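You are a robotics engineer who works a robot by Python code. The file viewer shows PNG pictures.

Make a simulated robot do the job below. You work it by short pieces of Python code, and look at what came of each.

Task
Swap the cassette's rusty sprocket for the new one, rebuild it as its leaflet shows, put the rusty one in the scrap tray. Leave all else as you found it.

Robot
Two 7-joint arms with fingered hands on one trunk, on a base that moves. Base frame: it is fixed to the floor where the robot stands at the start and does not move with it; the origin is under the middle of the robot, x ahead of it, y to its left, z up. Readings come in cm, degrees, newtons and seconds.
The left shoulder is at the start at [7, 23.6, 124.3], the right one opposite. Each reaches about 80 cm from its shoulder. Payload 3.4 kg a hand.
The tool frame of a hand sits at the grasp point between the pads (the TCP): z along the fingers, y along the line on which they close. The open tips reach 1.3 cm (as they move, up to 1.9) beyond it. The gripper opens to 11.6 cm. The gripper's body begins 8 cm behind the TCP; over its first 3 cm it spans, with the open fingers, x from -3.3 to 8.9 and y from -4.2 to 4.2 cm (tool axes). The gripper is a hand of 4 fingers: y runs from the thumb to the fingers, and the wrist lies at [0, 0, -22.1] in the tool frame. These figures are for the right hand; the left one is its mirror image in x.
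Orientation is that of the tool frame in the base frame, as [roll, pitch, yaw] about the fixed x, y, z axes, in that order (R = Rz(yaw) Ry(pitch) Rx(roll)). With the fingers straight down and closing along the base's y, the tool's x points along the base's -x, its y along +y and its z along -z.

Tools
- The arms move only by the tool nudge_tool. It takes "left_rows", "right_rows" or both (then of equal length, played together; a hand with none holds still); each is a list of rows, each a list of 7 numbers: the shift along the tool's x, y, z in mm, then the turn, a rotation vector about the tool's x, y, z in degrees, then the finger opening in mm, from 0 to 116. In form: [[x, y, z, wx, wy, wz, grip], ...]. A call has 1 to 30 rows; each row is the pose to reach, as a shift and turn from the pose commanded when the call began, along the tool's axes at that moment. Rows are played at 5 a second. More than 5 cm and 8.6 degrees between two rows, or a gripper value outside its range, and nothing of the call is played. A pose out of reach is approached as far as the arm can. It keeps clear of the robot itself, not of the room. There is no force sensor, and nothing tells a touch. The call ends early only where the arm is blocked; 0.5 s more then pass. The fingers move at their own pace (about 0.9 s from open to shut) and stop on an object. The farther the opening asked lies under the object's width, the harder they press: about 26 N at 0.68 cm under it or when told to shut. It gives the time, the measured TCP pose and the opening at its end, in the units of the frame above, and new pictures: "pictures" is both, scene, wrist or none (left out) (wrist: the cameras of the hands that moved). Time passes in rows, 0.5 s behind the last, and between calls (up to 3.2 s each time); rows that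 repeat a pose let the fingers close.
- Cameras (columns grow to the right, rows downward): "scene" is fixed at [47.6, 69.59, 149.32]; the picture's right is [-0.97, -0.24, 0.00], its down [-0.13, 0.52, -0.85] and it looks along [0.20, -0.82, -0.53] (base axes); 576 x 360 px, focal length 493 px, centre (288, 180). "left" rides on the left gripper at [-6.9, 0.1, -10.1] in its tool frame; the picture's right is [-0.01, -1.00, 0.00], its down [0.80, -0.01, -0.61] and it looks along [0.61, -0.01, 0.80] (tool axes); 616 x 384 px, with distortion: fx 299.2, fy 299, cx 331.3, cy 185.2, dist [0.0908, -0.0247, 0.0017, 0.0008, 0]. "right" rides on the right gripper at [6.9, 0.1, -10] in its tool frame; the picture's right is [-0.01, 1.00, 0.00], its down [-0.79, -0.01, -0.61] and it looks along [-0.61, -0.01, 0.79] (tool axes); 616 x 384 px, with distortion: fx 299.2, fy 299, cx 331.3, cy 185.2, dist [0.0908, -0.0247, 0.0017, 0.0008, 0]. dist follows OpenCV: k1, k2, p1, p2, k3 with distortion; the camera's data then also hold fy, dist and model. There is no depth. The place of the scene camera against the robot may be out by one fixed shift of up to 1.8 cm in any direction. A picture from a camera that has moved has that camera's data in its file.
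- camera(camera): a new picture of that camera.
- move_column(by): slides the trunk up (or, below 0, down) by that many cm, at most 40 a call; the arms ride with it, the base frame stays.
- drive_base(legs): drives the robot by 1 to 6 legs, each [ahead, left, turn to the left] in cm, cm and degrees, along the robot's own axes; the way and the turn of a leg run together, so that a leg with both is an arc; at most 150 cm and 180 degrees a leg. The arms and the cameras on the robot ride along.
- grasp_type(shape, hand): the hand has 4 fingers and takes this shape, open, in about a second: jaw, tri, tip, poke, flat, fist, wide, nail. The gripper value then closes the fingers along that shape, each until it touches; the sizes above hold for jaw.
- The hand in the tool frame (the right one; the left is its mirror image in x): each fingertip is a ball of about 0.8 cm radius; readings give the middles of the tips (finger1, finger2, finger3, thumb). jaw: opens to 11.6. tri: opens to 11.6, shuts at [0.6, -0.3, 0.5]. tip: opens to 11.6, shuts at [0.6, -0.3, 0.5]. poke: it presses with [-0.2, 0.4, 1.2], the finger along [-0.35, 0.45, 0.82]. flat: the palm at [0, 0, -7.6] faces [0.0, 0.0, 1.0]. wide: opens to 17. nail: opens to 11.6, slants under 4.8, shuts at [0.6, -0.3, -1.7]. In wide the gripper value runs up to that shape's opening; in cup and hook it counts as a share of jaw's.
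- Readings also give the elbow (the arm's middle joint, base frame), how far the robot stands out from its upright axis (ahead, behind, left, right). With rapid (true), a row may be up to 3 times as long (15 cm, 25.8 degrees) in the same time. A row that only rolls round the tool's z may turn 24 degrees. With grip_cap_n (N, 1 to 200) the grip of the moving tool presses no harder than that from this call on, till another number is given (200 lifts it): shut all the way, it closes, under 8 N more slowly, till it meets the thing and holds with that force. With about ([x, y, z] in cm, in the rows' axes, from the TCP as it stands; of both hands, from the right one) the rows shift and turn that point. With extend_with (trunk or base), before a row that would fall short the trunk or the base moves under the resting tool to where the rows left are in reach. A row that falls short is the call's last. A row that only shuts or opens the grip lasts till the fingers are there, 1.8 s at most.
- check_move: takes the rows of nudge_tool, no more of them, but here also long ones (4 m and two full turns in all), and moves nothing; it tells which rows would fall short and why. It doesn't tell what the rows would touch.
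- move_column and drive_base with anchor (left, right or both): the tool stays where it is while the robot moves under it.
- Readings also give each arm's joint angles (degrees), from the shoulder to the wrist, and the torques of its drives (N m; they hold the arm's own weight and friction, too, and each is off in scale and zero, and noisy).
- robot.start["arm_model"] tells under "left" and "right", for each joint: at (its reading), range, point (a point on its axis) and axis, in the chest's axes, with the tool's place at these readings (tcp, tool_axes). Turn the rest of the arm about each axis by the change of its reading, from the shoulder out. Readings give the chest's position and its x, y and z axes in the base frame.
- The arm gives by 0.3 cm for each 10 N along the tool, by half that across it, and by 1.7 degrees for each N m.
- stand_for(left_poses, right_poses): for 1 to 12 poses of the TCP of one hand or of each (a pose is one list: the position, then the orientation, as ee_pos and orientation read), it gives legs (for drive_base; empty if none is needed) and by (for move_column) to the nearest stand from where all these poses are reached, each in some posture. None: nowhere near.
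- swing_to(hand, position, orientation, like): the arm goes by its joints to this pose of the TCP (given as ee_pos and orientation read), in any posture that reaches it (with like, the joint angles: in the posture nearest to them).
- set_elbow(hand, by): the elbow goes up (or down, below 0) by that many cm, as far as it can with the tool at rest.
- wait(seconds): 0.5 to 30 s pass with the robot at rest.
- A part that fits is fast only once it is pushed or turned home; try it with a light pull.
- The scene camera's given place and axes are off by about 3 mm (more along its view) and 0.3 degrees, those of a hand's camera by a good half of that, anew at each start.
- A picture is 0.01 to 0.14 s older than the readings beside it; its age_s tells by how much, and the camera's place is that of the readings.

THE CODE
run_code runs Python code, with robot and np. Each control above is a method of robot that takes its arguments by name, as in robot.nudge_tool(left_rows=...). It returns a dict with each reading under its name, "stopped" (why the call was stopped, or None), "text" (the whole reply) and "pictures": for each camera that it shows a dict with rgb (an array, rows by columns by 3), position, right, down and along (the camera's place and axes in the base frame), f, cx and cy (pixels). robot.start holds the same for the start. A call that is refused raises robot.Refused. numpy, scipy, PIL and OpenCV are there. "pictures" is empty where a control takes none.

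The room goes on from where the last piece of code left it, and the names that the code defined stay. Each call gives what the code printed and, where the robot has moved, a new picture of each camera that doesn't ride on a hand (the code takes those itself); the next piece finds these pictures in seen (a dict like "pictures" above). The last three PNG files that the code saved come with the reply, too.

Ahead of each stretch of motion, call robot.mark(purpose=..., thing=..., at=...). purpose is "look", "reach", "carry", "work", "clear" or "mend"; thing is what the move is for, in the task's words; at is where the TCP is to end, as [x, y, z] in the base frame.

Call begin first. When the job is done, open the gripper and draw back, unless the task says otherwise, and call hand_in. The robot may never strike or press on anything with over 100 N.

Request:
begin()

```text
The code runs in /workdir/runs/start0.
t: 0.0
left_ee_pos: [45.48, 2.95, 117.38]
left_orientation: [179.8, 0.0, 180.0]
left_grip_width: 11.59
left_shape: jaw
left_fingertips: [[-1.92, 6.54, 0.42], [1.87, 6.64, 0.49], [1.98, -6.7, 0.58], [-1.87, -6.6, 0.44]]
left_joint angles: [112.1, 19.3, -90.1, 86.5, -69.5, 98.2, -21.3]
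left_joint torques: [11.89, -0.28, 7.14, -1.58, -0.05, -0.13, -0.06]
left_elbow: [31.96, 30.08, 134.21]
right_ee_pos: [39.12, -31.77, 114.13]
right_orientation: [179.8, -0.1, 180.0]
right_grip_width: 11.6
right_shape: jaw
right_fingertips: [[1.89, 6.64, 0.51], [-1.93, 6.6, 0.53], [-1.92, -6.57, 0.51], [1.9, -6.62, 0.51]]
right_joint angles: [-11.5, 119.9, 22.3, 117.2, -60.0, 84.1, 124.6]
right_joint torques: [7.39, 5.76, 7.78, -2.22, -0.19, -0.01, 0.07]
right_elbow: [12.62, -46.86, 137.79]
trunk travel left (down, up): [-75.0, 19.0]
robot x, y, heading: [0.02, 0.42, -0.4]
stands out: [55.0, 26.3, 35.8, 54.6]
chest position: [0.31, -0.03, 124.24]
chest axes: [[1.0, 0.0, -0.0025], [0.0, 1.0, 0.0011], [0.0025, -0.0011, 1.0]]
at 0 s; pictures: scene
```

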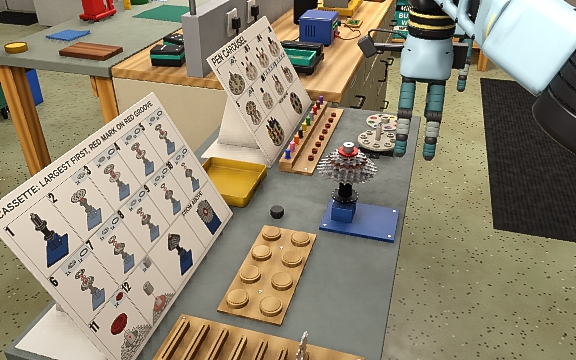

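```python
from PIL import Image
import cv2, json
print(robot.start.keys())
print(robot.start['arm_model'])
P={}
for c in ['scene','left','right']:
    r=robot.camera(camera=c)
    p=r['pictures'][c]; P[c]=p
    print(c,{k:v for k,v in p.items() if k!='rgb'})
    im=Image.fromarray(p['rgb']); im.resize((im.width*2,im.height*2),Image.LANCZOS).save(c+'.png')
```

```text
dict_keys(['stopped', 'text', 't', 'left_ee_pos', 'left_orientation', 'left_grip_width', 'left_shape', 'left_fingertips', 'left_joint angles', 'left_joint torques', 'left_elbow', 'right_ee_pos', 'right_orientation', 'right_grip_width', 'right_shape', 'right_fingertips', 'right_joint angles', 'right_joint torques', 'right_elbow', 'trunk travel left (down, up)', 'robot x, y, heading', 'stands out', 'chest position', 'chest axes', 'pictures', 'arm_model'])
{'left': {'at': [112.13, 19.31, -90.15, 86.52, -69.53, 98.22, -21.32], 'range': [[-66.0, 170.0], [-23.0, 147.0], [-147.0, 147.0], [2.0, 144.0], [-164.0, 164.0], [-115.0, 115.0], [-172.0, 172.0]], 'point': [[6.69, 17.05, 0.01], [6.69, 23.74, 0.0], [13.85, 26.46, 2.93], [31.46, 30.09, 10.13], [37.39, 22.25, 12.54], [44.81, 3.22, 15.54], [44.83, 3.22, 10.04]], 'axis': [[0.0, -1.0, 0.0011], [-0.379, 0.001, 0.9254], [-0.8734, -0.331, -0.3574], [0.3782, 0.0014, -0.9257], [-0.3593, 0.9218, -0.1454], [0.9315, 0.3636, 0.0033], [-0.004, 0.0011, 1.0]], 'slides': [False, False, False, False, False, False, False], 'tcp': [44.89, 3.2, -6.6], 'tool_axes': [[-1.0, -0.0001, -0.004], [-0.0001, 1.0, -0.0011], [0.004, -0.0011, -1.0]]}, 'right': {'at': [-11.49, 119.92, 22.27, 117.18, -60.01, 84.13, 124.58], 'range': [[-66.0, 170.0], [-23.0, 147.0], [-147.0, 147.0], [2.0, 144.0], [-164.0, 164.0], [-115.0, 115.0], [-172.0, 172.0]], 'point': [[6.69, -16.79, 0.04], [6.69, -23.48, 0.05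], [7.49, -30.58, 4.07], [12.16, -46.62, 13.85], [21.64, -43.11, 14.32], [38.56, -31.47, 12.27], [38.59, -31.48, 6.77]], 'axis': [[0.0, -1.0, 0.0011], [-0.9805, 0.0002, 0.1967], [0.0981, -0.8662, 0.49], [-0.2137, 0.4626, 0.8604], [0.8199, 0.5639, -0.0995], [-0.5669, 0.8238, -0.0028], [0.0039, -0.0007, -1.0]], 'slides': [False, False, False, False, False, False, False], 'tcp': [38.65, -31.49, -9.88], 'tool_axes': [[-1.0, 0.0007, -0.0039], [0.0007, 1.0, -0.0007], [0.0039, -0.0007, -1.0]]}}
scene {'position': array([ 47.6 ,  69.59, 149.32]), 'right': array([-0.9703, -0.2419,  0.    ]), 'down': array([-0.129 ,  0.5175, -0.8459]), 'along': array([ 0.2046, -0.8208, -0.5334]), 'f': 493.2, 'cx': 288.0, 'cy': 180.0, 'age_s': 0.039}
left {'position': array([ 52.43,   2.97, 127.51]), 'right': array([ 9.9e-03, -1.0e+00,  2.0e-04]), 'down': array([-0.7937, -0.0078,  0.6082]), 'along': array([-0.6082, -0.0062, -0.7938]), 'f': 299.2, 'cx': 331.3, 'cy': 185.2, 'fy': 299.0, 'dist': array([ 0.0908, -0.0247,  0.0017,  0.0008,  0.    ]), 'model': 'radial', 'age_s': 0.045}
right {'position': array([ 32.39, -31.77, 124.21]), 'right': array([0.0091, 1.    , 0.0016]), 'down': array([ 0.7958, -0.0083,  0.6055]), 'along': array([ 0.6055, -0.0042, -0.7959]), 'f': 299.2, 'cx': 331.3, 'cy': 185.2, 'fy': 299.0, 'dist': array([ 0.0908, -0.0247,  0.0017,  0.0008,  0.    ]), 'model': 'radial', 'age_s': 0.028}
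at 0 s; pictures: scene.png, left.png, right.png
```

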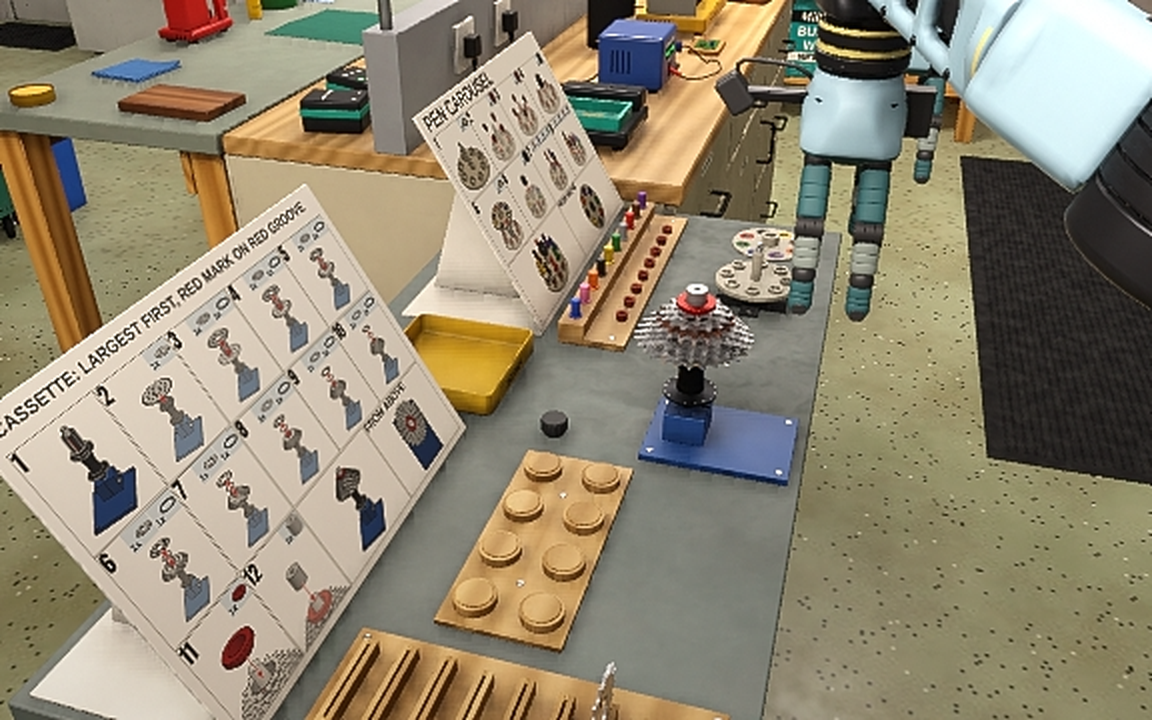

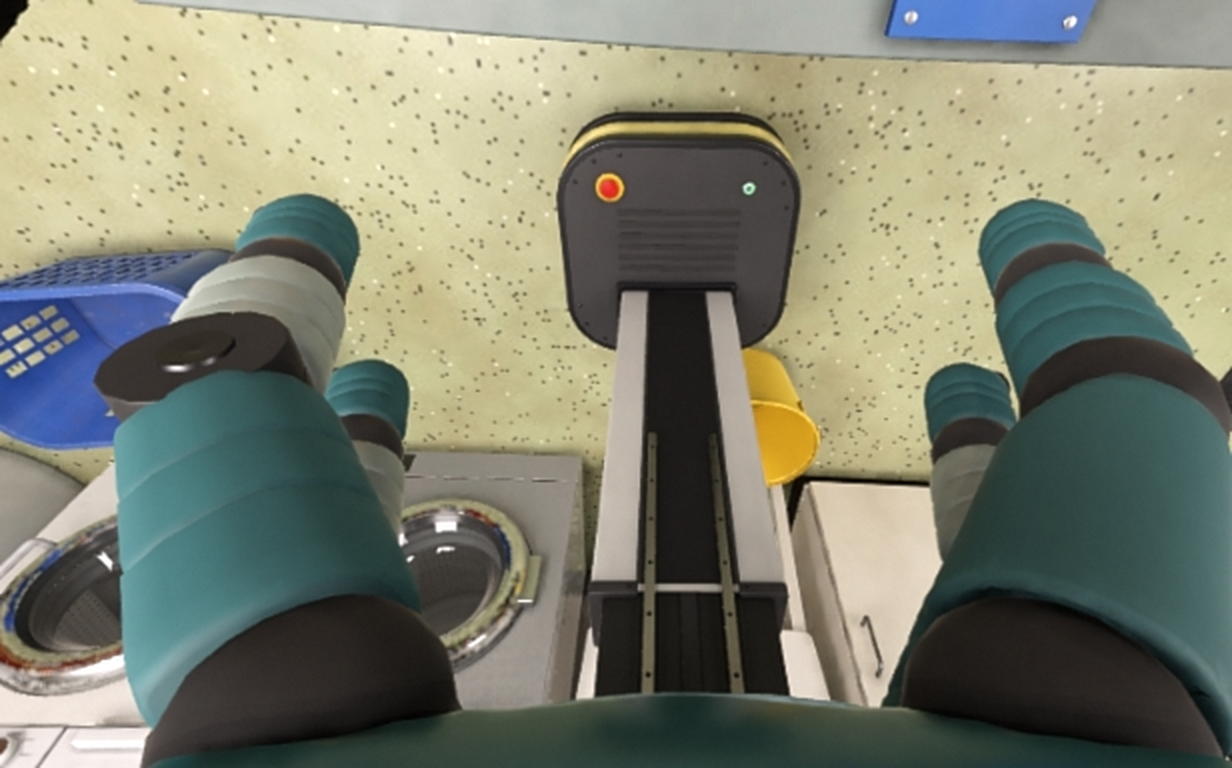

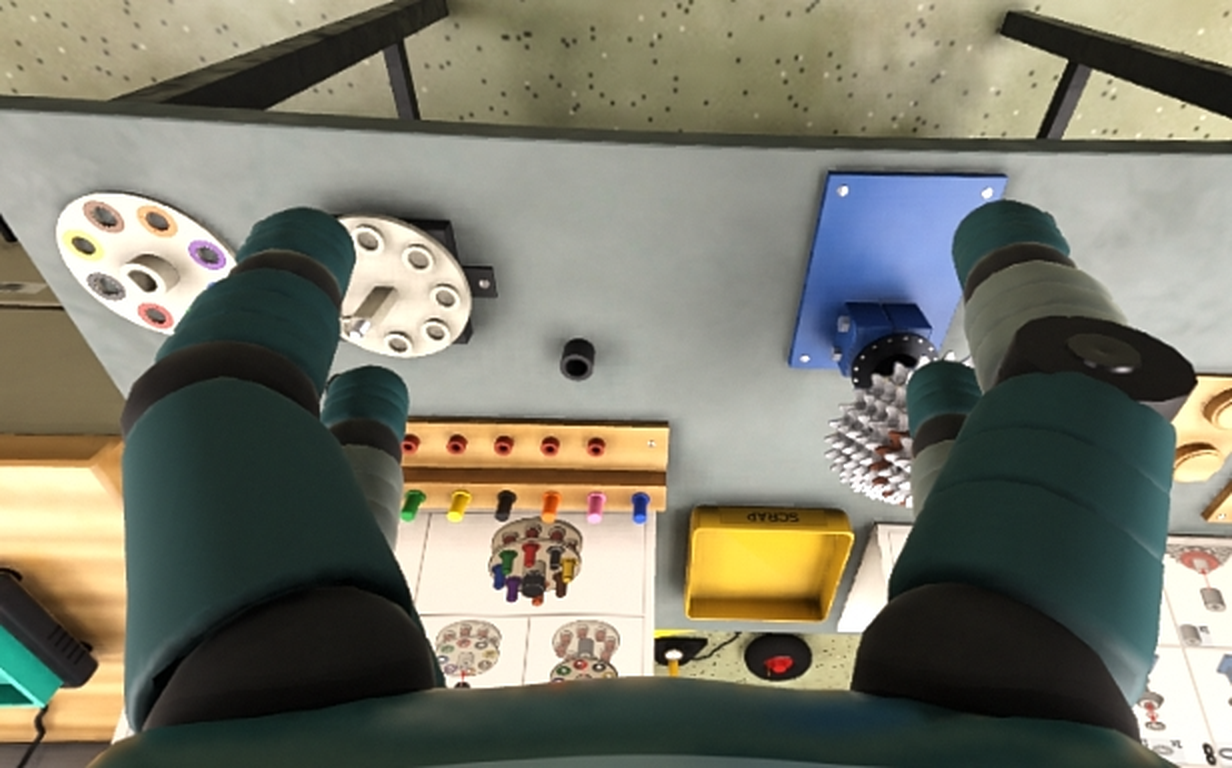

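```python
def crop(p,box,s,name):
    im=Image.fromarray(p['rgb'] if isinstance(p,dict) else p).crop(box)
    im.resize((int(im.width*s),int(im.height*s)),Image.BICUBIC).save(name)
# average several pictures
def avg(c,n=8):
    L=[robot.camera(camera=c)['pictures'][c] for i in range(n)]
    p=dict(L[0]); p['rgb']=np.mean([l['rgb'].astype(float) for l in L],0).round().astype(np.uint8)
    print('std',np.std([l['rgb'].astype(float) for l in L],0).mean())
    return p
S0=avg('scene',4)
crop(S0,(0,85,240,360),5,'a.png')
crop(S0,(300,125,410,250),9,'b.png')
crop(P['right'],(380,130,500,270),8,'c.png')
```

```text
std 0.5981152933610434
at 0 s; pictures: a.png, b.png, c.png
```

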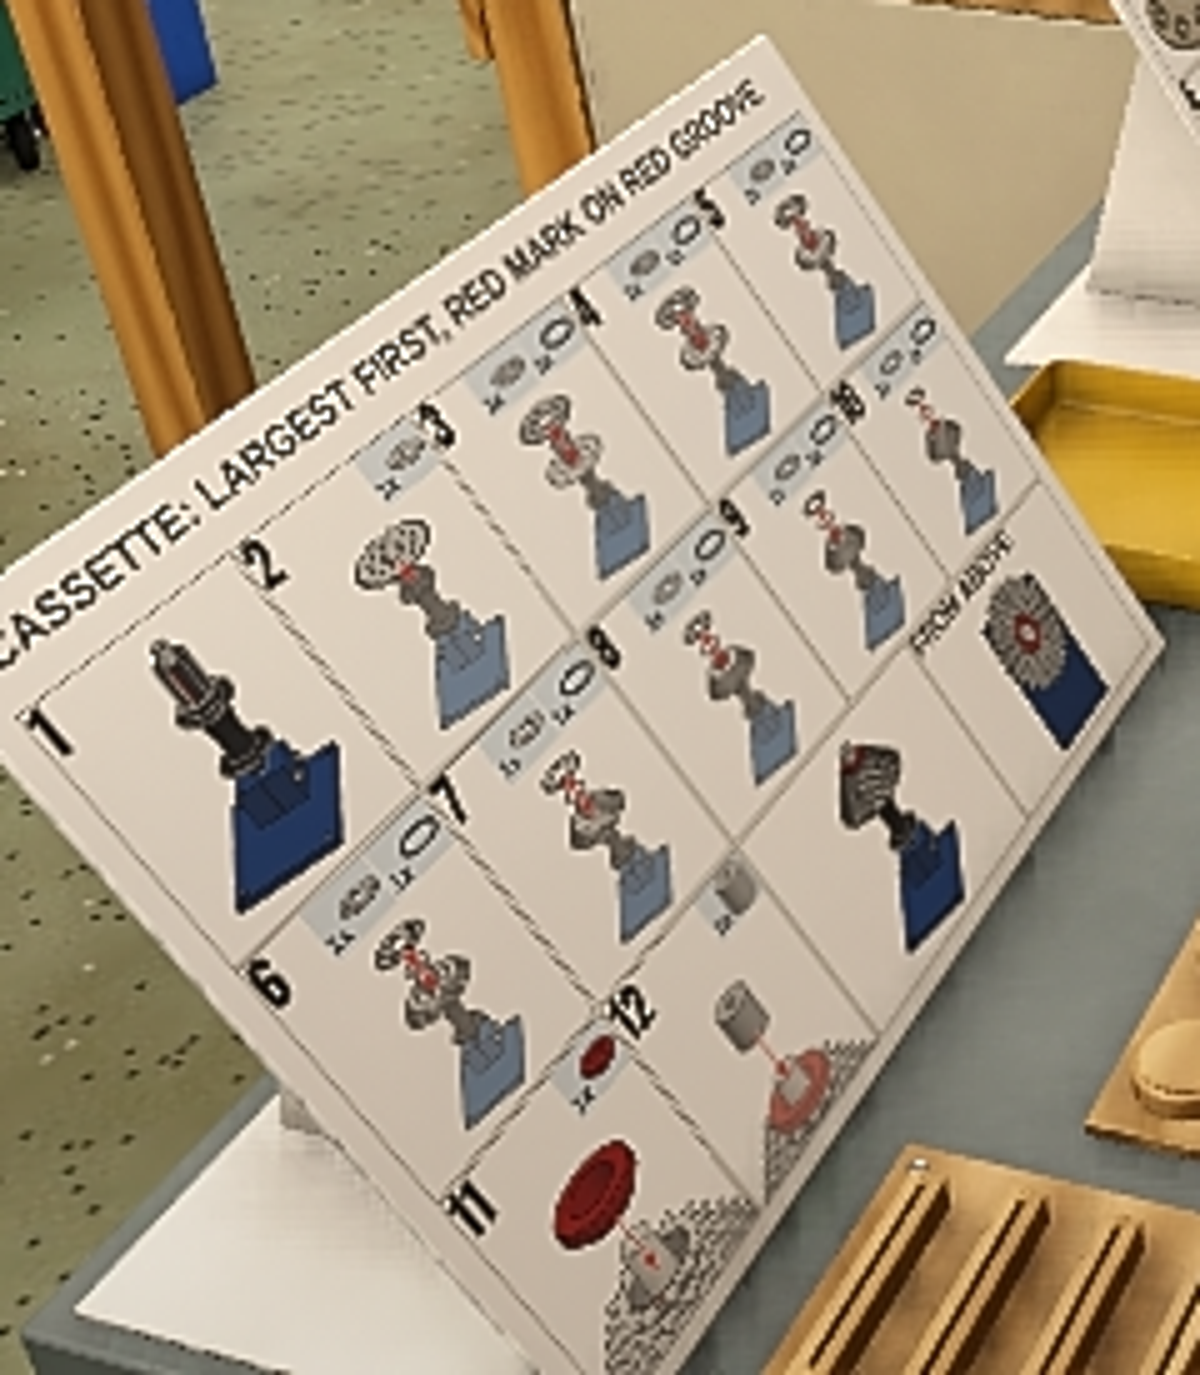

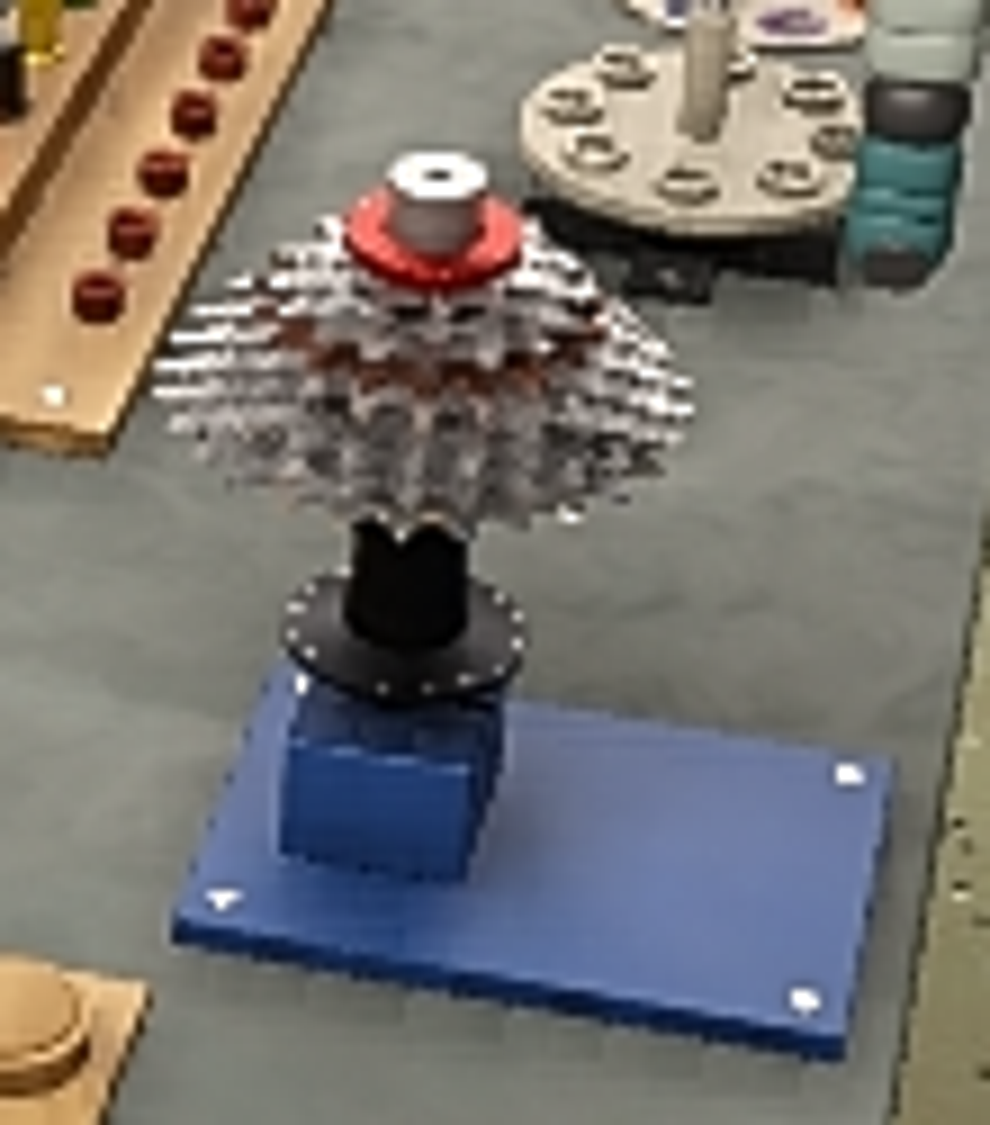

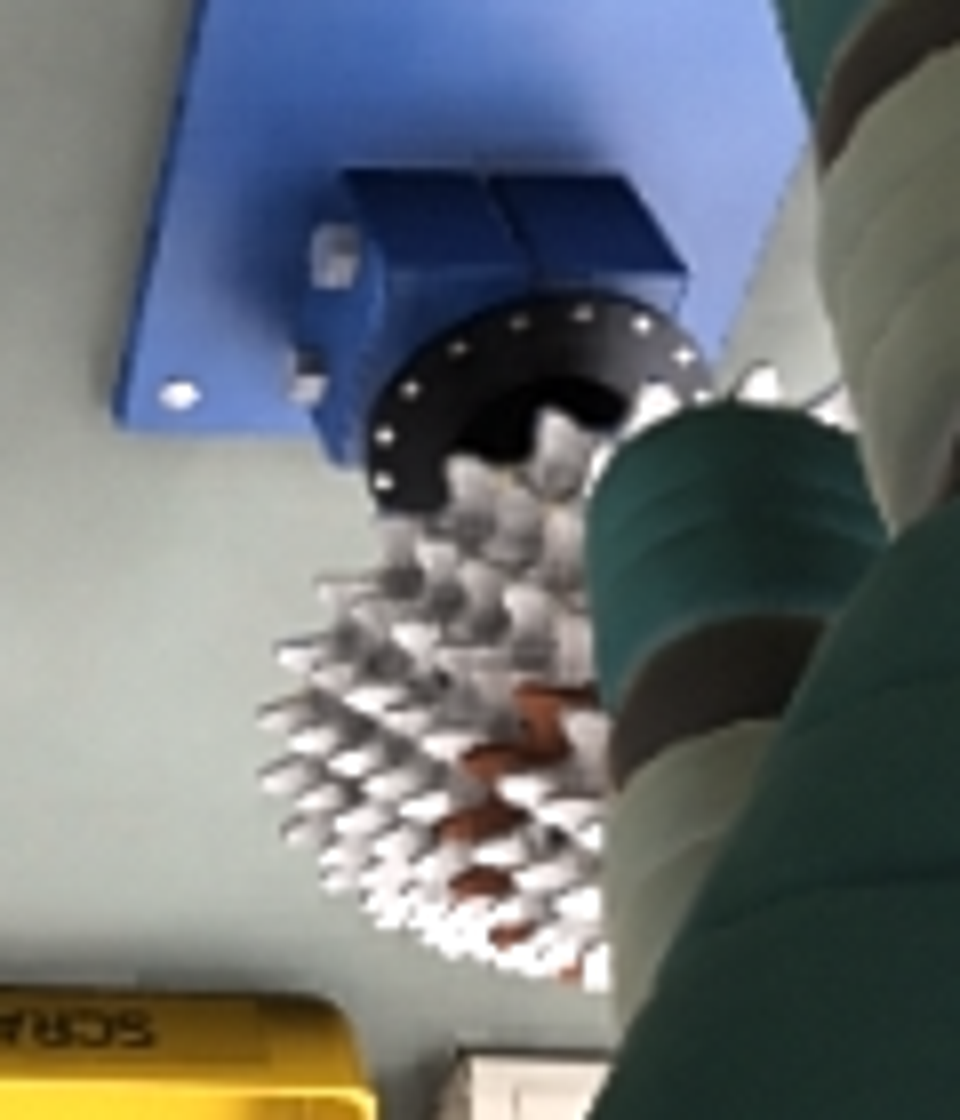

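```python
from scipy.spatial.transform import Rotation as Rot
from scipy.optimize import least_squares
def camR(p):
    R=np.array([p['right'],p['down'],p['along']],float)
    U,s,Vt=np.linalg.svd(R); return U@Vt
def Kof(p): return np.array([[p['f'],0,p['cx']],[0,p.get('fy',p['f']),p['cy']],[0,0,1.]])
def Dof(p): return np.array(p.get('dist',np.zeros(5)),float)
def ray(p,u,v):
    n=cv2.undistortPointsIter(np.array([[[u,v]]],float),Kof(p),Dof(p),None,None,(3,50,1e-9))[0,0]
    d=camR(p).T@np.array([n[0],n[1],1]); return np.array(p['position'],float),d/np.linalg.norm(d)
def proj(p,X):
    X=np.atleast_2d(np.array(X,float)); Xc=(X-p['position'])@camR(p).T
    return cv2.projectPoints(Xc,np.zeros(3),np.zeros(3),Kof(p),Dof(p))[0][:,0]
def onz(p,u,v,z):
    o,d=ray(p,u,v); return o+d*(z-o[2])/d[2]
def tri(*obs):
    A=np.zeros((3,3));b=np.zeros(3);rs=[]
    for p,u,v in obs:
        o,d=ray(p,u,v);M=np.eye(3)-np.outer(d,d);A+=M;b+=M@o;rs.append((o,M))
    X=np.linalg.solve(A,b); return X,[round(float(np.linalg.norm(M@(X-o))),2) for o,M in rs]
np.set_printoptions(precision=2,suppress=True,linewidth=160)
R0=P['right'];L0=P['left']
sc=lambda x,y:(300+x/9-.5,125+y/9-.5)
h=lambda x,y:(x/2-.5,y/2-.5)
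print(tri((S0,*sc(848,773)),(R0,*h(843,190)),(L0,*h(1070,22))))
print(tri((S0,*sc(805,998)),(R0,*h(987,193)),(L0,*h(910,17))))
print(tri((S0,*sc(302,682)),(R0,*h(805,358))))
print(tri((S0,*sc(848,773)),(R0,*h(843,190))))
print(tri((R0,*h(843,190)),(L0,*h(1070,22))))
print(tri((R0,*h(987,193)),(L0,*h(910,17))))
# leaflet
src=np.float32([[765/5,85+35/5],[1165/5,85+645/5],[640/5,85+1440/5],[-75/5,85+640/5]])
src=np.float32([[805/5,85+110/5],[1150/5,85+648/5],[877/5,85+1035/5],[20/5,85+712/5]])
H=cv2.getPerspectiveTransform(np.float32([[1400,150],[1400,990],[600,990],[67,150]]),src)
im=cv2.warpPerspective(S0['rgb'],H,(1500,1050),flags=cv2.INTER_CUBIC|cv2.WARP_INVERSE_MAP)
Image.fromarray(im).save('a.png')
crop(S0,(140,190,380,360),5,'b.png')
```

```text
(array([ 46.55, -20.45,  86.61]), [0.17, 0.08, 0.1])
(array([ 46.96, -11.43,  86.58]), [0.21, 0.14, 0.14])
(array([ 59.8 , -21.04,  86.64]), [0.01, 0.01])
(array([ 46.5 , -20.47,  86.66]), [0.12, 0.12])
(array([ 46.65, -20.44,  86.55]), [0.01, 0.01])
(array([ 47.09, -11.4 ,  86.44]), [0.06, 0.06])
at 0 s; pictures: a.png, b.png
```

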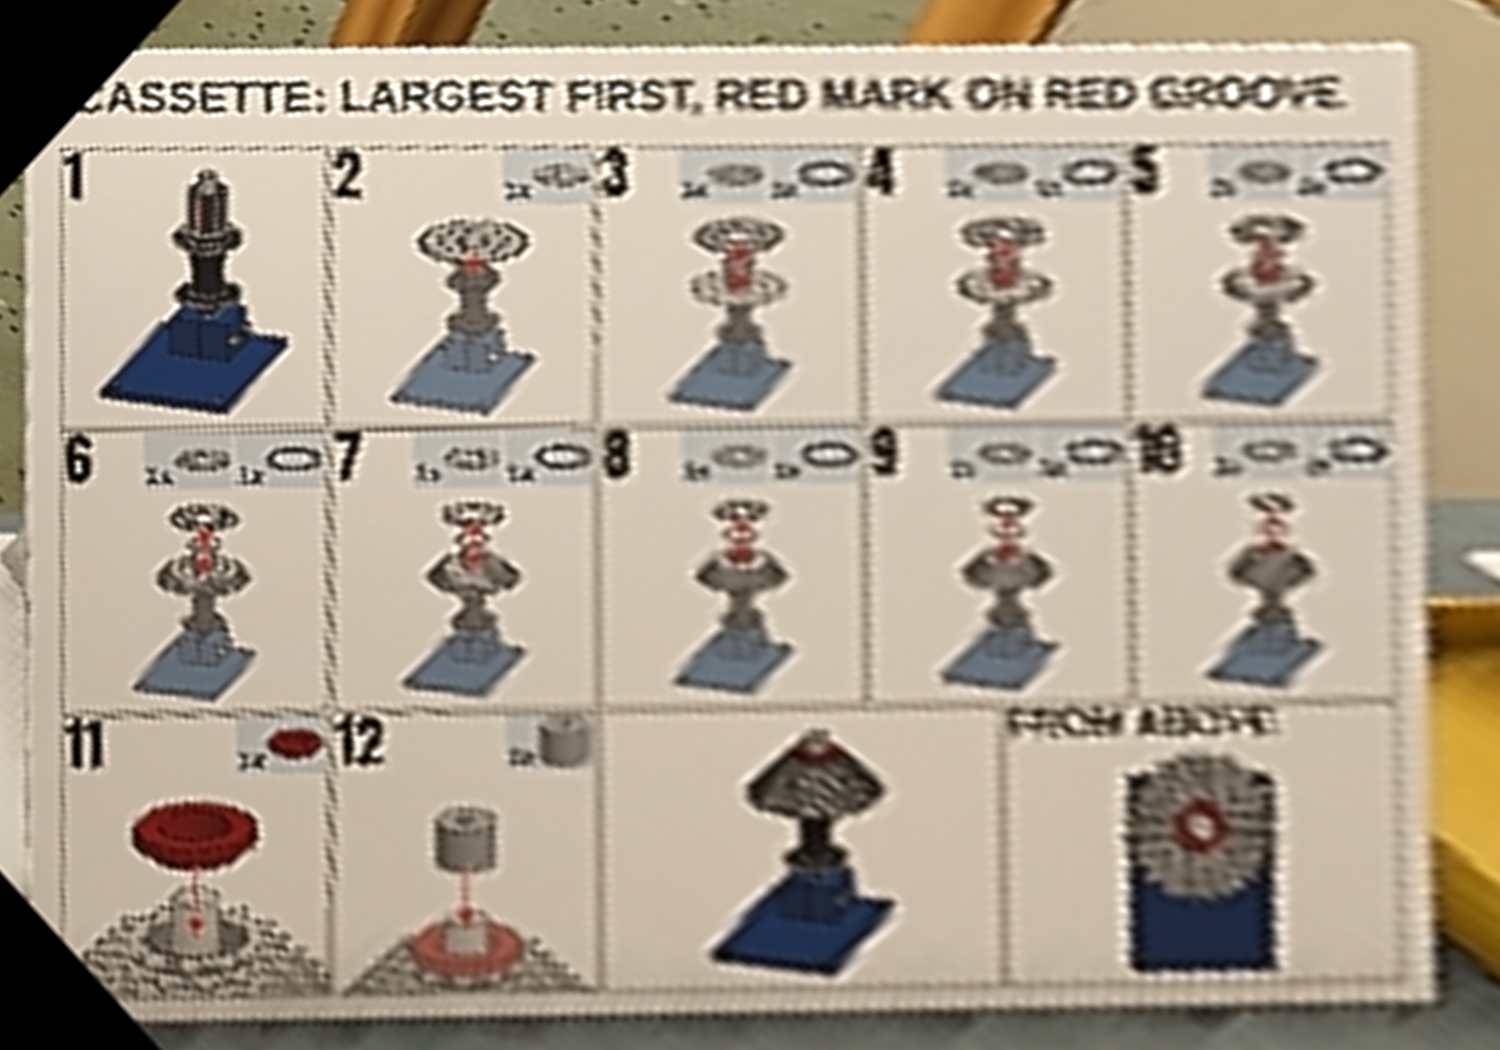

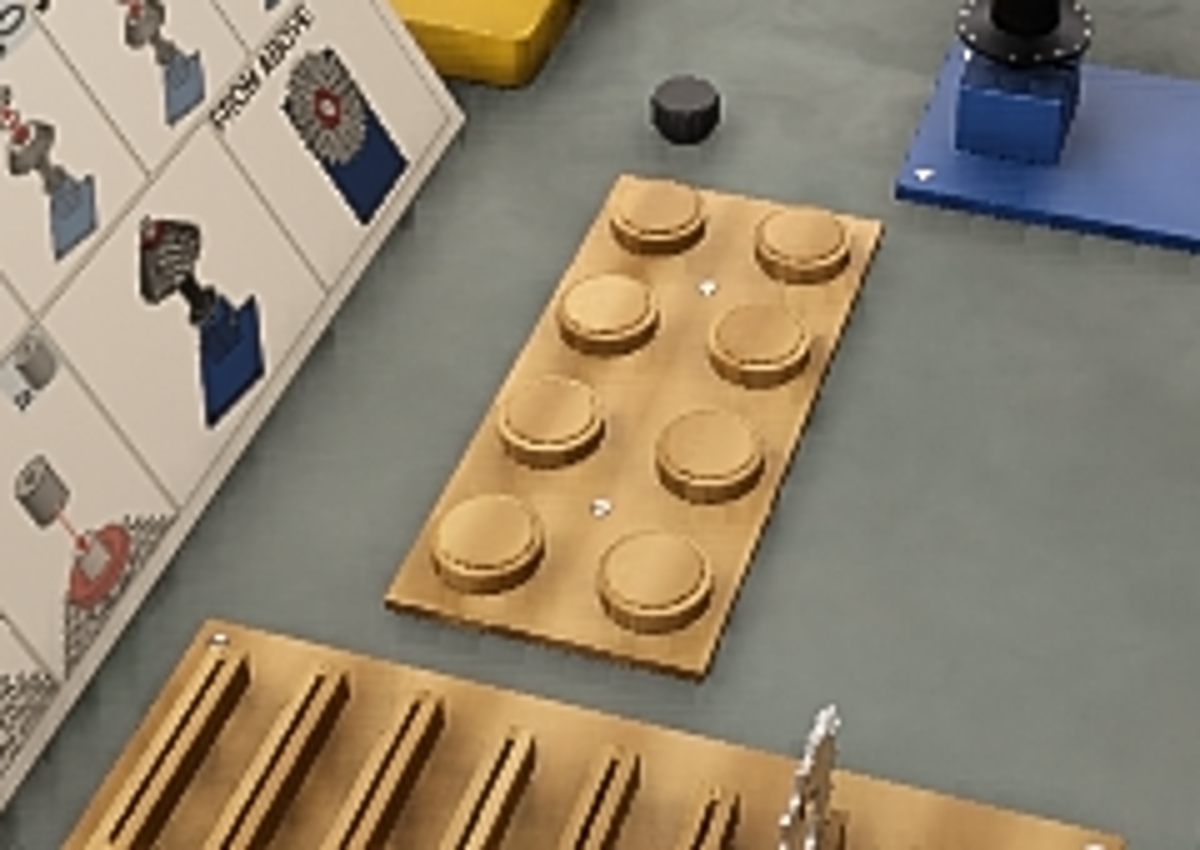

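```python
sb=lambda x,y:(140+x/5-.5,190+y/5-.5)
print('plate screw near-left',onz(S0,*sc(222,898),86.65))
ZT=85.7
for n,(x,y),z in [('pad',(657,210),87.3),('pad',(803,237),87.3),('pad',(608,305),87.3),('pad',(759,338),87.3),('pad',(550,412),87.3),('pad',(710,448),87.3),('pad',(487,531),87.3),('pad',(655,571),87.3),
   ('brd',(620,176),86.2),('brd',(883,222),86.2),('brd',(386,600),86.2),('brd',(706,676),86.2),('knob',(685,93),87.5),('rackscrew',(220,640),86.3),('rackscrew',(1095,849),86.3),('slot',(224,657),87.5),('slot',(327,675),87.5),('slot',(425,695),87.5),('slot',(517,733),87.5),('slot',(621,753),87.5),('slot',(718,795),87.5),('new',(829,706),92),('leaflet corner',(465,120),85.7),('leaflet',(0,815),85.7)]:
    print(n,onz(S0,*sb(x,y),z))
print('tray',[onz(S0,*h(x,y),88.7) for x,y in [(420,314),(532,330),(490,392)]])
print('tray',[onz(R0,*h(x,y),88.7) for x,y in [(690,524),(853,524),(830,620),(686,618)]])
print('edge',[onz(S0,*h(x,y),85.7) for x,y in [(838,240),(762,715)]])
print('black tube',onz(R0,*h(577,350),85.7))
# axis
o,d=ray(S0,*sc(437,175))
for z in [98,100,102,103,104,106]: print(z,onz(S0,*sc(437,175),z))
for z in [90,91,92]: print('flange',z,onz(S0,*sc(403,632),z),onz(R0,380+545/8-.5,130+440/8-.5,z))
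```

```text
plate screw near-left [ 60.14 -11.88  86.65]
pad [70.02 -6.06 87.3 ]
pad [63.91 -5.8  87.3 ]
pad [70.26  0.05 87.3 ]
pad [64.18  0.5  87.3 ]
pad [70.61  6.27 87.3 ]
pad [64.48  6.66 87.3 ]
pad [70.9  12.44 87.3 ]
pad [64.79 12.82 87.3 ]
brd [72.55 -9.24 86.2 ]
brd [61.24 -8.88 86.2 ]
brd [73.58 15.29 86.2 ]
brd [62.23 15.85 86.2 ]
knob [ 70.97 -13.93  87.5 ]
rackscrew [78.26 18.36 86.3 ]
rackscrew [49.02 19.59 86.3 ]
slot [77.25 19.97 87.5 ]
slot [73.74 19.86 87.5 ]
slot [70.4  19.87 87.5 ]
slot [67.09 20.6  87.5 ]
slot [63.71 20.55 87.5 ]
slot [60.39 21.36 87.5 ]
new [57.09 21.01 92.  ]
leaflet corner [ 80.45 -12.08  85.7 ]
leaflet [82.25 26.09 85.7 ]
tray [array([ 92.5 , -29.62,  88.7 ]), array([ 77.86, -29.22,  88.7 ]), array([ 78.58, -15.2 ,  88.7 ])]
tray [array([ 77.03, -29.7 ,  88.7 ]), array([ 77.  , -14.92,  88.7 ]), array([ 92.59, -14.69,  88.7 ]), array([ 92.33, -29.89,  88.7 ])]
edge [array([ 42.22, -70.84,  85.7 ]), array([45.8 , 17.87, 85.7 ])]
black tube [ 59.5  -38.76  85.7 ]
98 [ 58.04 -27.07  98.  ]
100 [ 57.63 -23.3  100.  ]
102 [ 57.22 -19.53 102.  ]
103 [ 57.02 -17.65 103.  ]
104 [ 56.82 -15.77 104.  ]
106 [ 56.41 -12.   106.  ]
flange 90 [ 57.16 -18.86  90.  ] [ 58.45 -15.48  90.  ]
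flange 91 [ 57.   -17.37  91.  ] [ 57.69 -15.96  91.  ]
flange 92 [ 56.84 -15.88  92.  ] [ 56.93 -16.44  92.  ]
at 0 s; pictures: none, as the robot has not moved
```

```python
print('legs',onz(R0,*h(445,10),0),onz(R0,*h(1005,20),0))
for z in [15,25,30]: print('base front',onz(L0,*h(680,112),z),onz(L0,*h(560,180),z),onz(L0,*h(800,180),z))
o=[180,0,180]
print(robot.stand_for(right_poses=[[57,-16,110]+o,[57,-16,100]+o,[64,-6,88]+o,[70,-6,88]+o,[64,0.5,88]+o,[70,0,88]+o,[64.5,6.6,88]+o,[81,-22,92]+o])['text'])
print(robot.stand_for(right_poses=[[57,-16,110]+o,[57,-16,100]+o,[64,-6,88]+o,[70,-6,88]+o,[64,0.5,88]+o,[70,0,88]+o,[64.5,6.6,88]+o,[70.6,6.6,88]+o,[81,-22,92]+o],left_poses=[[57,24,93,180,0,90],[57,24,105,180,0,90]])['text'])
print(robot.start['text'])
```

```text
legs [ 47.15 -69.86   0.  ] [50.14 27.9   0.  ]
base front [23.79 -0.2  15.  ] [11.59 22.1  15.  ] [ 11.95 -23.13  15.  ]
base front [26.34  0.08 25.  ] [15.22 20.4  25.  ] [ 15.55 -20.81  25.  ]
base front [27.61  0.22 30.  ] [17.03 19.55 30.  ] [ 17.35 -19.65  30.  ]
legs: [[30.0, -7.5, 0.0]]
by: 0.0
legs: [[22.5, 7.5, 0.0], [0.0, 0.0, 15.0]]
by: -20.0
t: 0.0
left_ee_pos: [45.48, 2.95, 117.38]
left_orientation: [179.8, 0.0, 180.0]
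left_grip_width: 11.59
left_shape: jaw
left_fingertips: [[-1.92, 6.54, 0.42], [1.87, 6.64, 0.49], [1.98, -6.7, 0.58], [-1.87, -6.6, 0.44]]
left_joint angles: [112.1, 19.3, -90.1, 86.5, -69.5, 98.2, -21.3]
left_joint torques: [11.89, -0.28, 7.14, -1.58, -0.05, -0.13, -0.06]
left_elbow: [31.96, 30.08, 134.21]
right_ee_pos: [39.12, -31.77, 114.13]
right_orientation: [179.8, -0.1, 180.0]
right_grip_width: 11.6
right_shape: jaw
right_fingertips: [[1.89, 6.64, 0.51], [-1.93, 6.6, 0.53], [-1.92, -6.57, 0.51], [1.9, -6.62, 0.51]]
right_joint angles: [-11.5, 119.9, 22.3, 117.2, -60.0, 84.1, 124.6]
right_joint torques: [7.39, 5.76, 7.78, -2.22, -0.19, -0.01, 0.07]
right_elbow: [12.62, -46.86, 137.79]
trunk travel left (down, up): [-75.0, 19.0]
robot x, y, heading: [0.02, 0.42, -0.4]
stands out: [55.0, 26.3, 35.8, 54.6]
chest position: [0.31, -0.03, 124.24]
chest axes: [[1.0, 0.0, -0.0025], [0.0, 1.0, 0.0011], [0.0025, -0.0011, 1.0]]
at 0 s; pictures: scene
```

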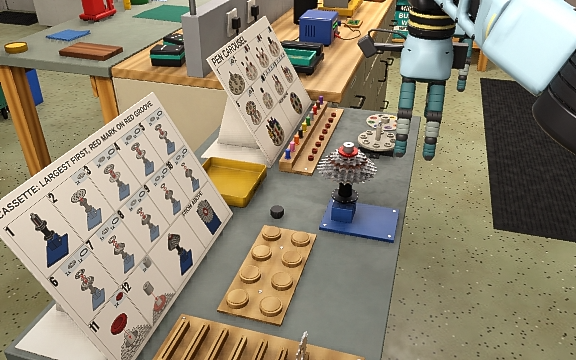

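```python
AM=robot.start['arm_model']
def fk(side,q,chest=(np.array([0.31,-0.03,124.24]),np.eye(3)),full=False):
    m=AM[side];R=np.eye(3);t=np.zeros(3);pts=[]
    for i in range(7):
        a=np.array(m['axis'][i]);a/=np.linalg.norm(a);p=np.array(m['point'][i])
        pts.append(chest[0]+chest[1]@(R@p+t))
        Ri=Rot.from_rotvec(a*np.radians(q[i]-m['at'][i])).as_matrix()
        t=R@(p-Ri@p)+t;R=R@Ri
    pos=chest[0]+chest[1]@(R@np.array(m['tcp'])+t);Rt=chest[1]@R@np.array(m['tool_axes']).T
    return (pos,Rt,pts) if full else (pos,Rt)
def RPY(o): return Rot.from_euler('xyz',o,degrees=True).as_matrix()
def toRPY(R): return Rot.from_matrix(R).as_euler('xyz',degrees=True)
def down(yaw): return RPY([180,0,yaw])
def ik(side,pos,R,chest,q0=None,w=0.002):
    m=AM[side];rg=np.array(m['range']);q0=np.array(m['at'] if q0 is None else q0,float)
    q0=np.clip(q0,rg[:,0]+3.1,rg[:,1]-3.1)
    def f(q):
        p,Rt=fk(side,q,chest)
        return np.r_[p-pos,Rot.from_matrix(Rt@R.T).as_rotvec()*20,w*(q-q0)]
    s=least_squares(f,q0,bounds=(rg[:,0]+3,rg[:,1]-3))
    return s.x,np.linalg.norm(s.fun[:6])
print(fk('right',robot.start['right_joint angles']),fk('left',robot.start['left_joint angles']))
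for base in [(20,-3,124),(20,-3,114),(24,-3,116)]:
    ch=(np.array(base,float),np.eye(3));print(base)
    for yaw in [180,135,90,45,0,-90,-135]:
        out=[]
        for p in [(57,-16,110),(57,-16,101),(64,-6,88),(70,0,88),(64.5,6.6,88),(82,-22,91)]:
            q,e=ik('right',np.array(p),down(yaw),ch); out.append((round(e,1),int(q[6]),int(q[5]),int(q[3])))
        print(yaw,out)
```

```text
(array([ 38.96, -31.49, 114.36]), array([[-1.,  0.,  0.],
       [ 0.,  1.,  0.],
       [-0.,  0., -1.]])) (array([ 45.19,   3.14, 117.65]), array([[-1., -0.,  0.],
       [-0.,  1., -0.],
       [-0., -0., -1.]]))
(20, -3, 124)
180 [(np.float64(0.0), 153, 68, 122), (np.float64(0.0), 162, 60, 124), (np.float64(10.9), 165, 35, 119), (np.float64(16.5), 162, 31, 116), (np.float64(19.3), 168, 30, 122), (np.float64(9.7), 127, 39, 90)]
135 [(np.float64(5.2), 168, 57, 122), (np.float64(6.1), 168, 45, 122), (np.float64(12.5), 168, 29, 111), (np.float64(17.5), 168, 26, 109), (np.float64(20.6), 168, 22, 115), (np.float64(9.7), 168, 39, 89)]
90 [(np.float64(12.4), 168, 37, 130), (np.float64(11.3), 168, 20, 132), (np.float64(15.0), 168, 5, 116), (np.float64(19.3), 168, 5, 113), (np.float64(19.3), 81, -30, 123), (np.float64(12.3), 168, 30, 84)]
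45 [(np.float64(0.0), 109, -69, 122), (np.float64(0.0), 117, -60, 124), (np.float64(10.9), 120, -35, 119), (np.float64(16.5), 117, -31, 116), (np.float64(19.3), 126, -30, 123), (np.float64(9.7), 82, -39, 90)]
0 [(np.float64(0.0), 153, -68, 122), (np.float64(0.0), 162, -60, 124), (np.float64(10.9), 165, -35, 119), (np.float64(16.5), 162, -31, 116), (np.float64(19.3), 168, -30, 122), (np.float64(9.7), 127, -39, 90)]
-90 [(np.float64(0.0), 64, 70, 122), (np.float64(0.0), 72, 60, 124), (np.float64(10.9), 75, 35, 119), (np.float64(16.5), 72, 31, 116), (np.float64(19.3), 81, 30, 123), (np.float64(9.7), 37, 39, 90)]
-135 [(np.float64(0.0), 108, 68, 122), (np.float64(0.0), 117, 60, 124), (np.float64(10.9), 120, 35, 119), (np.float64(16.5), 117, 31, 116), (np.float64(19.3), 126, 30, 123), (np.float64(9.7), 82, 39, 90)]
(20, -3, 114)
180 [(np.float64(0.0), 147, 82, 112), (np.float64(0.0), 152, 69, 121), (np.float64(7.0), 162, 52, 116), (np.float64(12.6), 159, 44, 113), (np.float64(15.5), 168, 41, 121), (np.float64(6.5), 124, 57, 82)]
135 [(np.float64(4.7), 168, 72, 115), (np.float64(5.2), 168, 58, 121), (np.float64(10.1), 168, 47, 105), (np.float64(14.3), 168, 40, 104), (np.float64(17.6), 168, 33, 111), (np.float64(6.5), 168, 57, 82)]
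90 [(np.float64(13.7), 168, 56, 123), (np.float64(12.5), 168, 39, 130), (np.float64(15.0), 168, 13, 118), (np.float64(18.0), 168, 13, 108), (np.float64(15.5), 79, -41, 121), (np.float64(11.3), 168, 50, 72)]
45 [(np.float64(19.4), 168, 15, 140), (np.float64(0.0), 108, -70, 121), (np.float64(7.0), 117, -52, 116), (np.float64(12.7), 114, -44, 113), (np.float64(15.5), 124, -41, 121), (np.float64(6.5), 79, -57, 82)]
0 [(np.float64(0.0), 147, -82, 112), (np.float64(0.0), 152, -69, 121), (np.float64(7.0), 162, -52, 116), (np.float64(12.7), 159, -44, 113), (np.float64(15.5), 168, -40, 121), (np.float64(6.5), 124, -57, 82)]
-90 [(np.float64(0.0), 59, 84, 112), (np.float64(0.0), 64, 71, 121), (np.float64(7.0), 72, 52, 116), (np.float64(12.7), 69, 44, 113), (np.float64(15.5), 79, 40, 121), (np.float64(6.5), 34, 57, 82)]
-135 [(np.float64(0.0), 102, 82, 112), (np.float64(0.0), 107, 69, 121), (np.float64(7.0), 117, 52, 116), (np.float64(12.7), 114, 44, 113), (np.float64(15.5), 124, 41, 121), (np.float64(6.5), 79, 57, 82)]
(24, -3, 116)
180 [(np.float64(0.0), 149, 75, 123), (np.float64(0.0), 157, 63, 131), (np.float64(6.6), 168, 50, 122), (np.float64(12.0), 164, 43, 117), (np.float64(15.3), 168, 39, 124), (np.float64(4.6), 128, 57, 87)]
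135 [(np.float64(4.8), 168, 67, 125), (np.float64(5.5), 168, 52, 131), (np.float64(10.4), 168, 43, 109), (np.float64(14.0), 168, 37, 108), (np.float64(17.6), 168, 30, 115), (np.float64(4.7), 168, 57, 85)]
90 [(np.float64(13.5), 168, 52, 132), (np.float64(12.2), 168, 33, 139), (np.float64(14.5), 168, 5, 125), (np.float64(17.4), 168, 7, 115), (np.float64(15.3), 83, -39, 125), (np.float64(10.6), 168, 48, 76)]
45 [(np.float64(19.4), 168, 24, 140), (np.float64(15.7), 168, 6, 140), (np.float64(6.6), 123, -50, 122), (np.float64(12.0), 119, -43, 117), (np.float64(15.3), 128, -39, 125), (np.float64(4.6), 83, -57, 87)]
0 [(np.float64(0.0), 151, -77, 123), (np.float64(0.0), 157, -63, 131), (np.float64(6.6), 168, -50, 122), (np.float64(12.0), 164, -43, 117), (np.float64(15.3), 168, -39, 124), (np.float64(4.6), 128, -57, 87)]
-90 [(np.float64(0.0), 65, 80, 123), (np.float64(0.0), 70, 67, 131), (np.float64(6.6), 78, 50, 122), (np.float64(12.0), 74, 43, 117), (np.float64(15.3), 83, 39, 125), (np.float64(4.6), 38, 57, 87)]
-135 [(np.float64(0.0), 106, 77, 123), (np.float64(0.0), 113, 64, 131), (np.float64(6.6), 123, 50, 122), (np.float64(12.0), 119, 43, 117), (np.float64(15.3), 128, 39, 125), (np.float64(4.6), 83, 57, 87)]
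at 0 s; pictures: none, as the robot has not moved
```

```python
qn=[60,40,60,70,0,60,0]
def ikm(side,pos,R,ch,n=12):
    rg=np.array(AM[side]['range']);rs=np.random.RandomState(0);best=[]
    mid=rg.mean(1)
    for i in range(n):
        q0=mid+(rs.rand(7)-.5)*(rg[:,1]-rg[:,0])*.7
        q,e=ik(side,pos,R,ch,q0,w=0.0005)
        if e<.1: best.append((np.min(np.minimum(q-rg[:,0],rg[:,1]-q)),q))
    best.sort(key=lambda x:-x[0]);return best
for base in [(22,-3,116)]:
    ch=(np.array(base,float),np.eye(3));print(base)
    for yaw in [180,90,0,-90]:
        for p in [(57,-16,110),(64,-6,88),(70,0,88),(81,-22,91)]:
            b=ikm('right',np.array(p),down(yaw),ch,8)
            print(yaw,p,[(int(m),q.round().astype(int).tolist()) for m,q in b[:2]])
```

```text
(22, -3, 116)
180 (57, -16, 110) [(8, [126, 46, -97, 119, -59, 94, 163]), (4, [99, 43, -68, 119, 111, -111, -9])]
180 (64, -6, 88) [(8, [64, 22, -73, 101, -112, 101, 163]), (7, [56, 18, -64, 101, 60, -108, -20])]
180 (70, 0, 88) [(17, [105, 0, -122, 75, -65, 65, 154]), (15, [74, 6, -79, 75, -108, 94, 156])]
180 (81, -22, 91) [(33, [99, 25, -113, 61, -73, 77, 123]), (18, [75, 25, -69, 61, -109, 97, 122])]
90 (57, -16, 110) [(10, [108, 45, -78, 119, -66, 105, -101]), (3, [97, 43, -66, 119, 110, -112, 82])]
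90 (64, -6, 88) [(37, [99, 21, -110, 101, -85, 72, -102]), (33, [88, 23, -98, 101, 86, -82, 78])]
90 (70, 0, 88) [(29, [86, 7, -95, 74, 88, -83, 68]), (28, [82, 7, -90, 75, -97, 87, -112])]
90 (81, -22, 91) [(27, [86, 27, -89, 61, 87, -88, 34]), (25, [96, 26, -107, 61, -78, 80, -147])]
0 (57, -16, 110) [(14, [116, 46, -87, 119, -63, 100, -14]), (12, [111, 46, -81, 119, -65, 103, -12])]
0 (64, -6, 88) [(34, [101, 20, -113, 101, -82, 70, -13]), (29, [106, 18, -117, 101, -78, 66, -13])]
0 (70, 0, 88) [(26, [98, 4, -112, 75, -76, 72, -23]), (26, [80, 7, -88, 75, -99, 88, -22])]
0 (81, -22, 91) [(35, [98, 25, -112, 61, -74, 78, -57]), (34, [96, 26, -107, 61, -78, 80, -57])]
-90 (57, -16, 110) [(15, [118, 46, -88, 119, -62, 99, 76]), (3, [97, 43, -66, 119, 110, -112, -98])]
-90 (64, -6, 88) [(31, [104, 19, -115, 101, -80, 68, 77]), (19, [71, 23, -80, 101, -107, 96, 75])]
-90 (70, 0, 88) [(25, [101, 3, -115, 75, -72, 70, 66]), (24, [78, 7, -85, 75, -102, 90, 67])]
-90 (81, -22, 91) [(36, [97, 26, -109, 61, -76, 79, 33]), (20, [78, 26, -73, 61, -105, 94, 33])]
at 0 s; pictures: none, as the robot has not moved
```

```python
robot.mark(purpose='reach',thing='cassette',at=[61,-35,114])
r=robot.drive_base(legs=[[22,-3,0]]);print(r['text'])
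def snap(c,name=None,s=2):
    r=robot.camera(camera=c);p=r['pictures'][c];p=dict(p);p['r']=r
    if name: 
        im=Image.fromarray(p['rgb']); im.resize((int(im.width*s),int(im.height*s)),Image.BICUBIC).save(name)
    return p
L1=snap('left','a.png');R1=snap('right','b.png')
```

```text
t: 2.4
left_ee_pos: [67.56, -0.02, 117.32]
left_orientation: [179.8, -0.1, -179.9]
left_grip_width: 11.59
left_shape: jaw
left_fingertips: [[-1.92, 6.54, 0.42], [1.87, 6.64, 0.49], [1.98, -6.7, 0.58], [-1.87, -6.6, 0.44]]
left_joint angles: [112.1, 19.2, -90.2, 86.4, -69.5, 98.3, -21.4]
left_joint torques: [12.45, -0.04, 7.52, -1.39, 0.06, -0.17, -0.05]
left_elbow: [53.6, 27.27, 134.63]
right_ee_pos: [61.62, -34.56, 114.12]
right_orientation: [179.8, -0.2, -179.9]
right_grip_width: 11.6
right_shape: jaw
right_fingertips: [[1.89, 6.64, 0.51], [-1.93, 6.6, 0.53], [-1.92, -6.57, 0.51], [1.9, -6.62, 0.51]]
right_joint angles: [-11.7, 120.0, 22.3, 117.0, -59.9, 84.1, 124.5]
right_joint torques: [7.8, 5.32, 7.67, -1.77, -0.23, 0.06, 0.09]
right_elbow: [34.51, -49.45, 137.99]
trunk travel left (down, up): [-75.0, 19.0]
robot x, y, heading: [22.03, -3.35, 0.1]
stands out: [55.2, 26.3, 35.8, 54.6]
chest position: [22.46, -3.12, 124.42]
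chest axes: [[1.0, 0.0024, -0.0038], [-0.0024, 1.0, 0.0011], [0.0038, -0.0011, 1.0]]
at 2 s; pictures: scene, a.png, b.png
```

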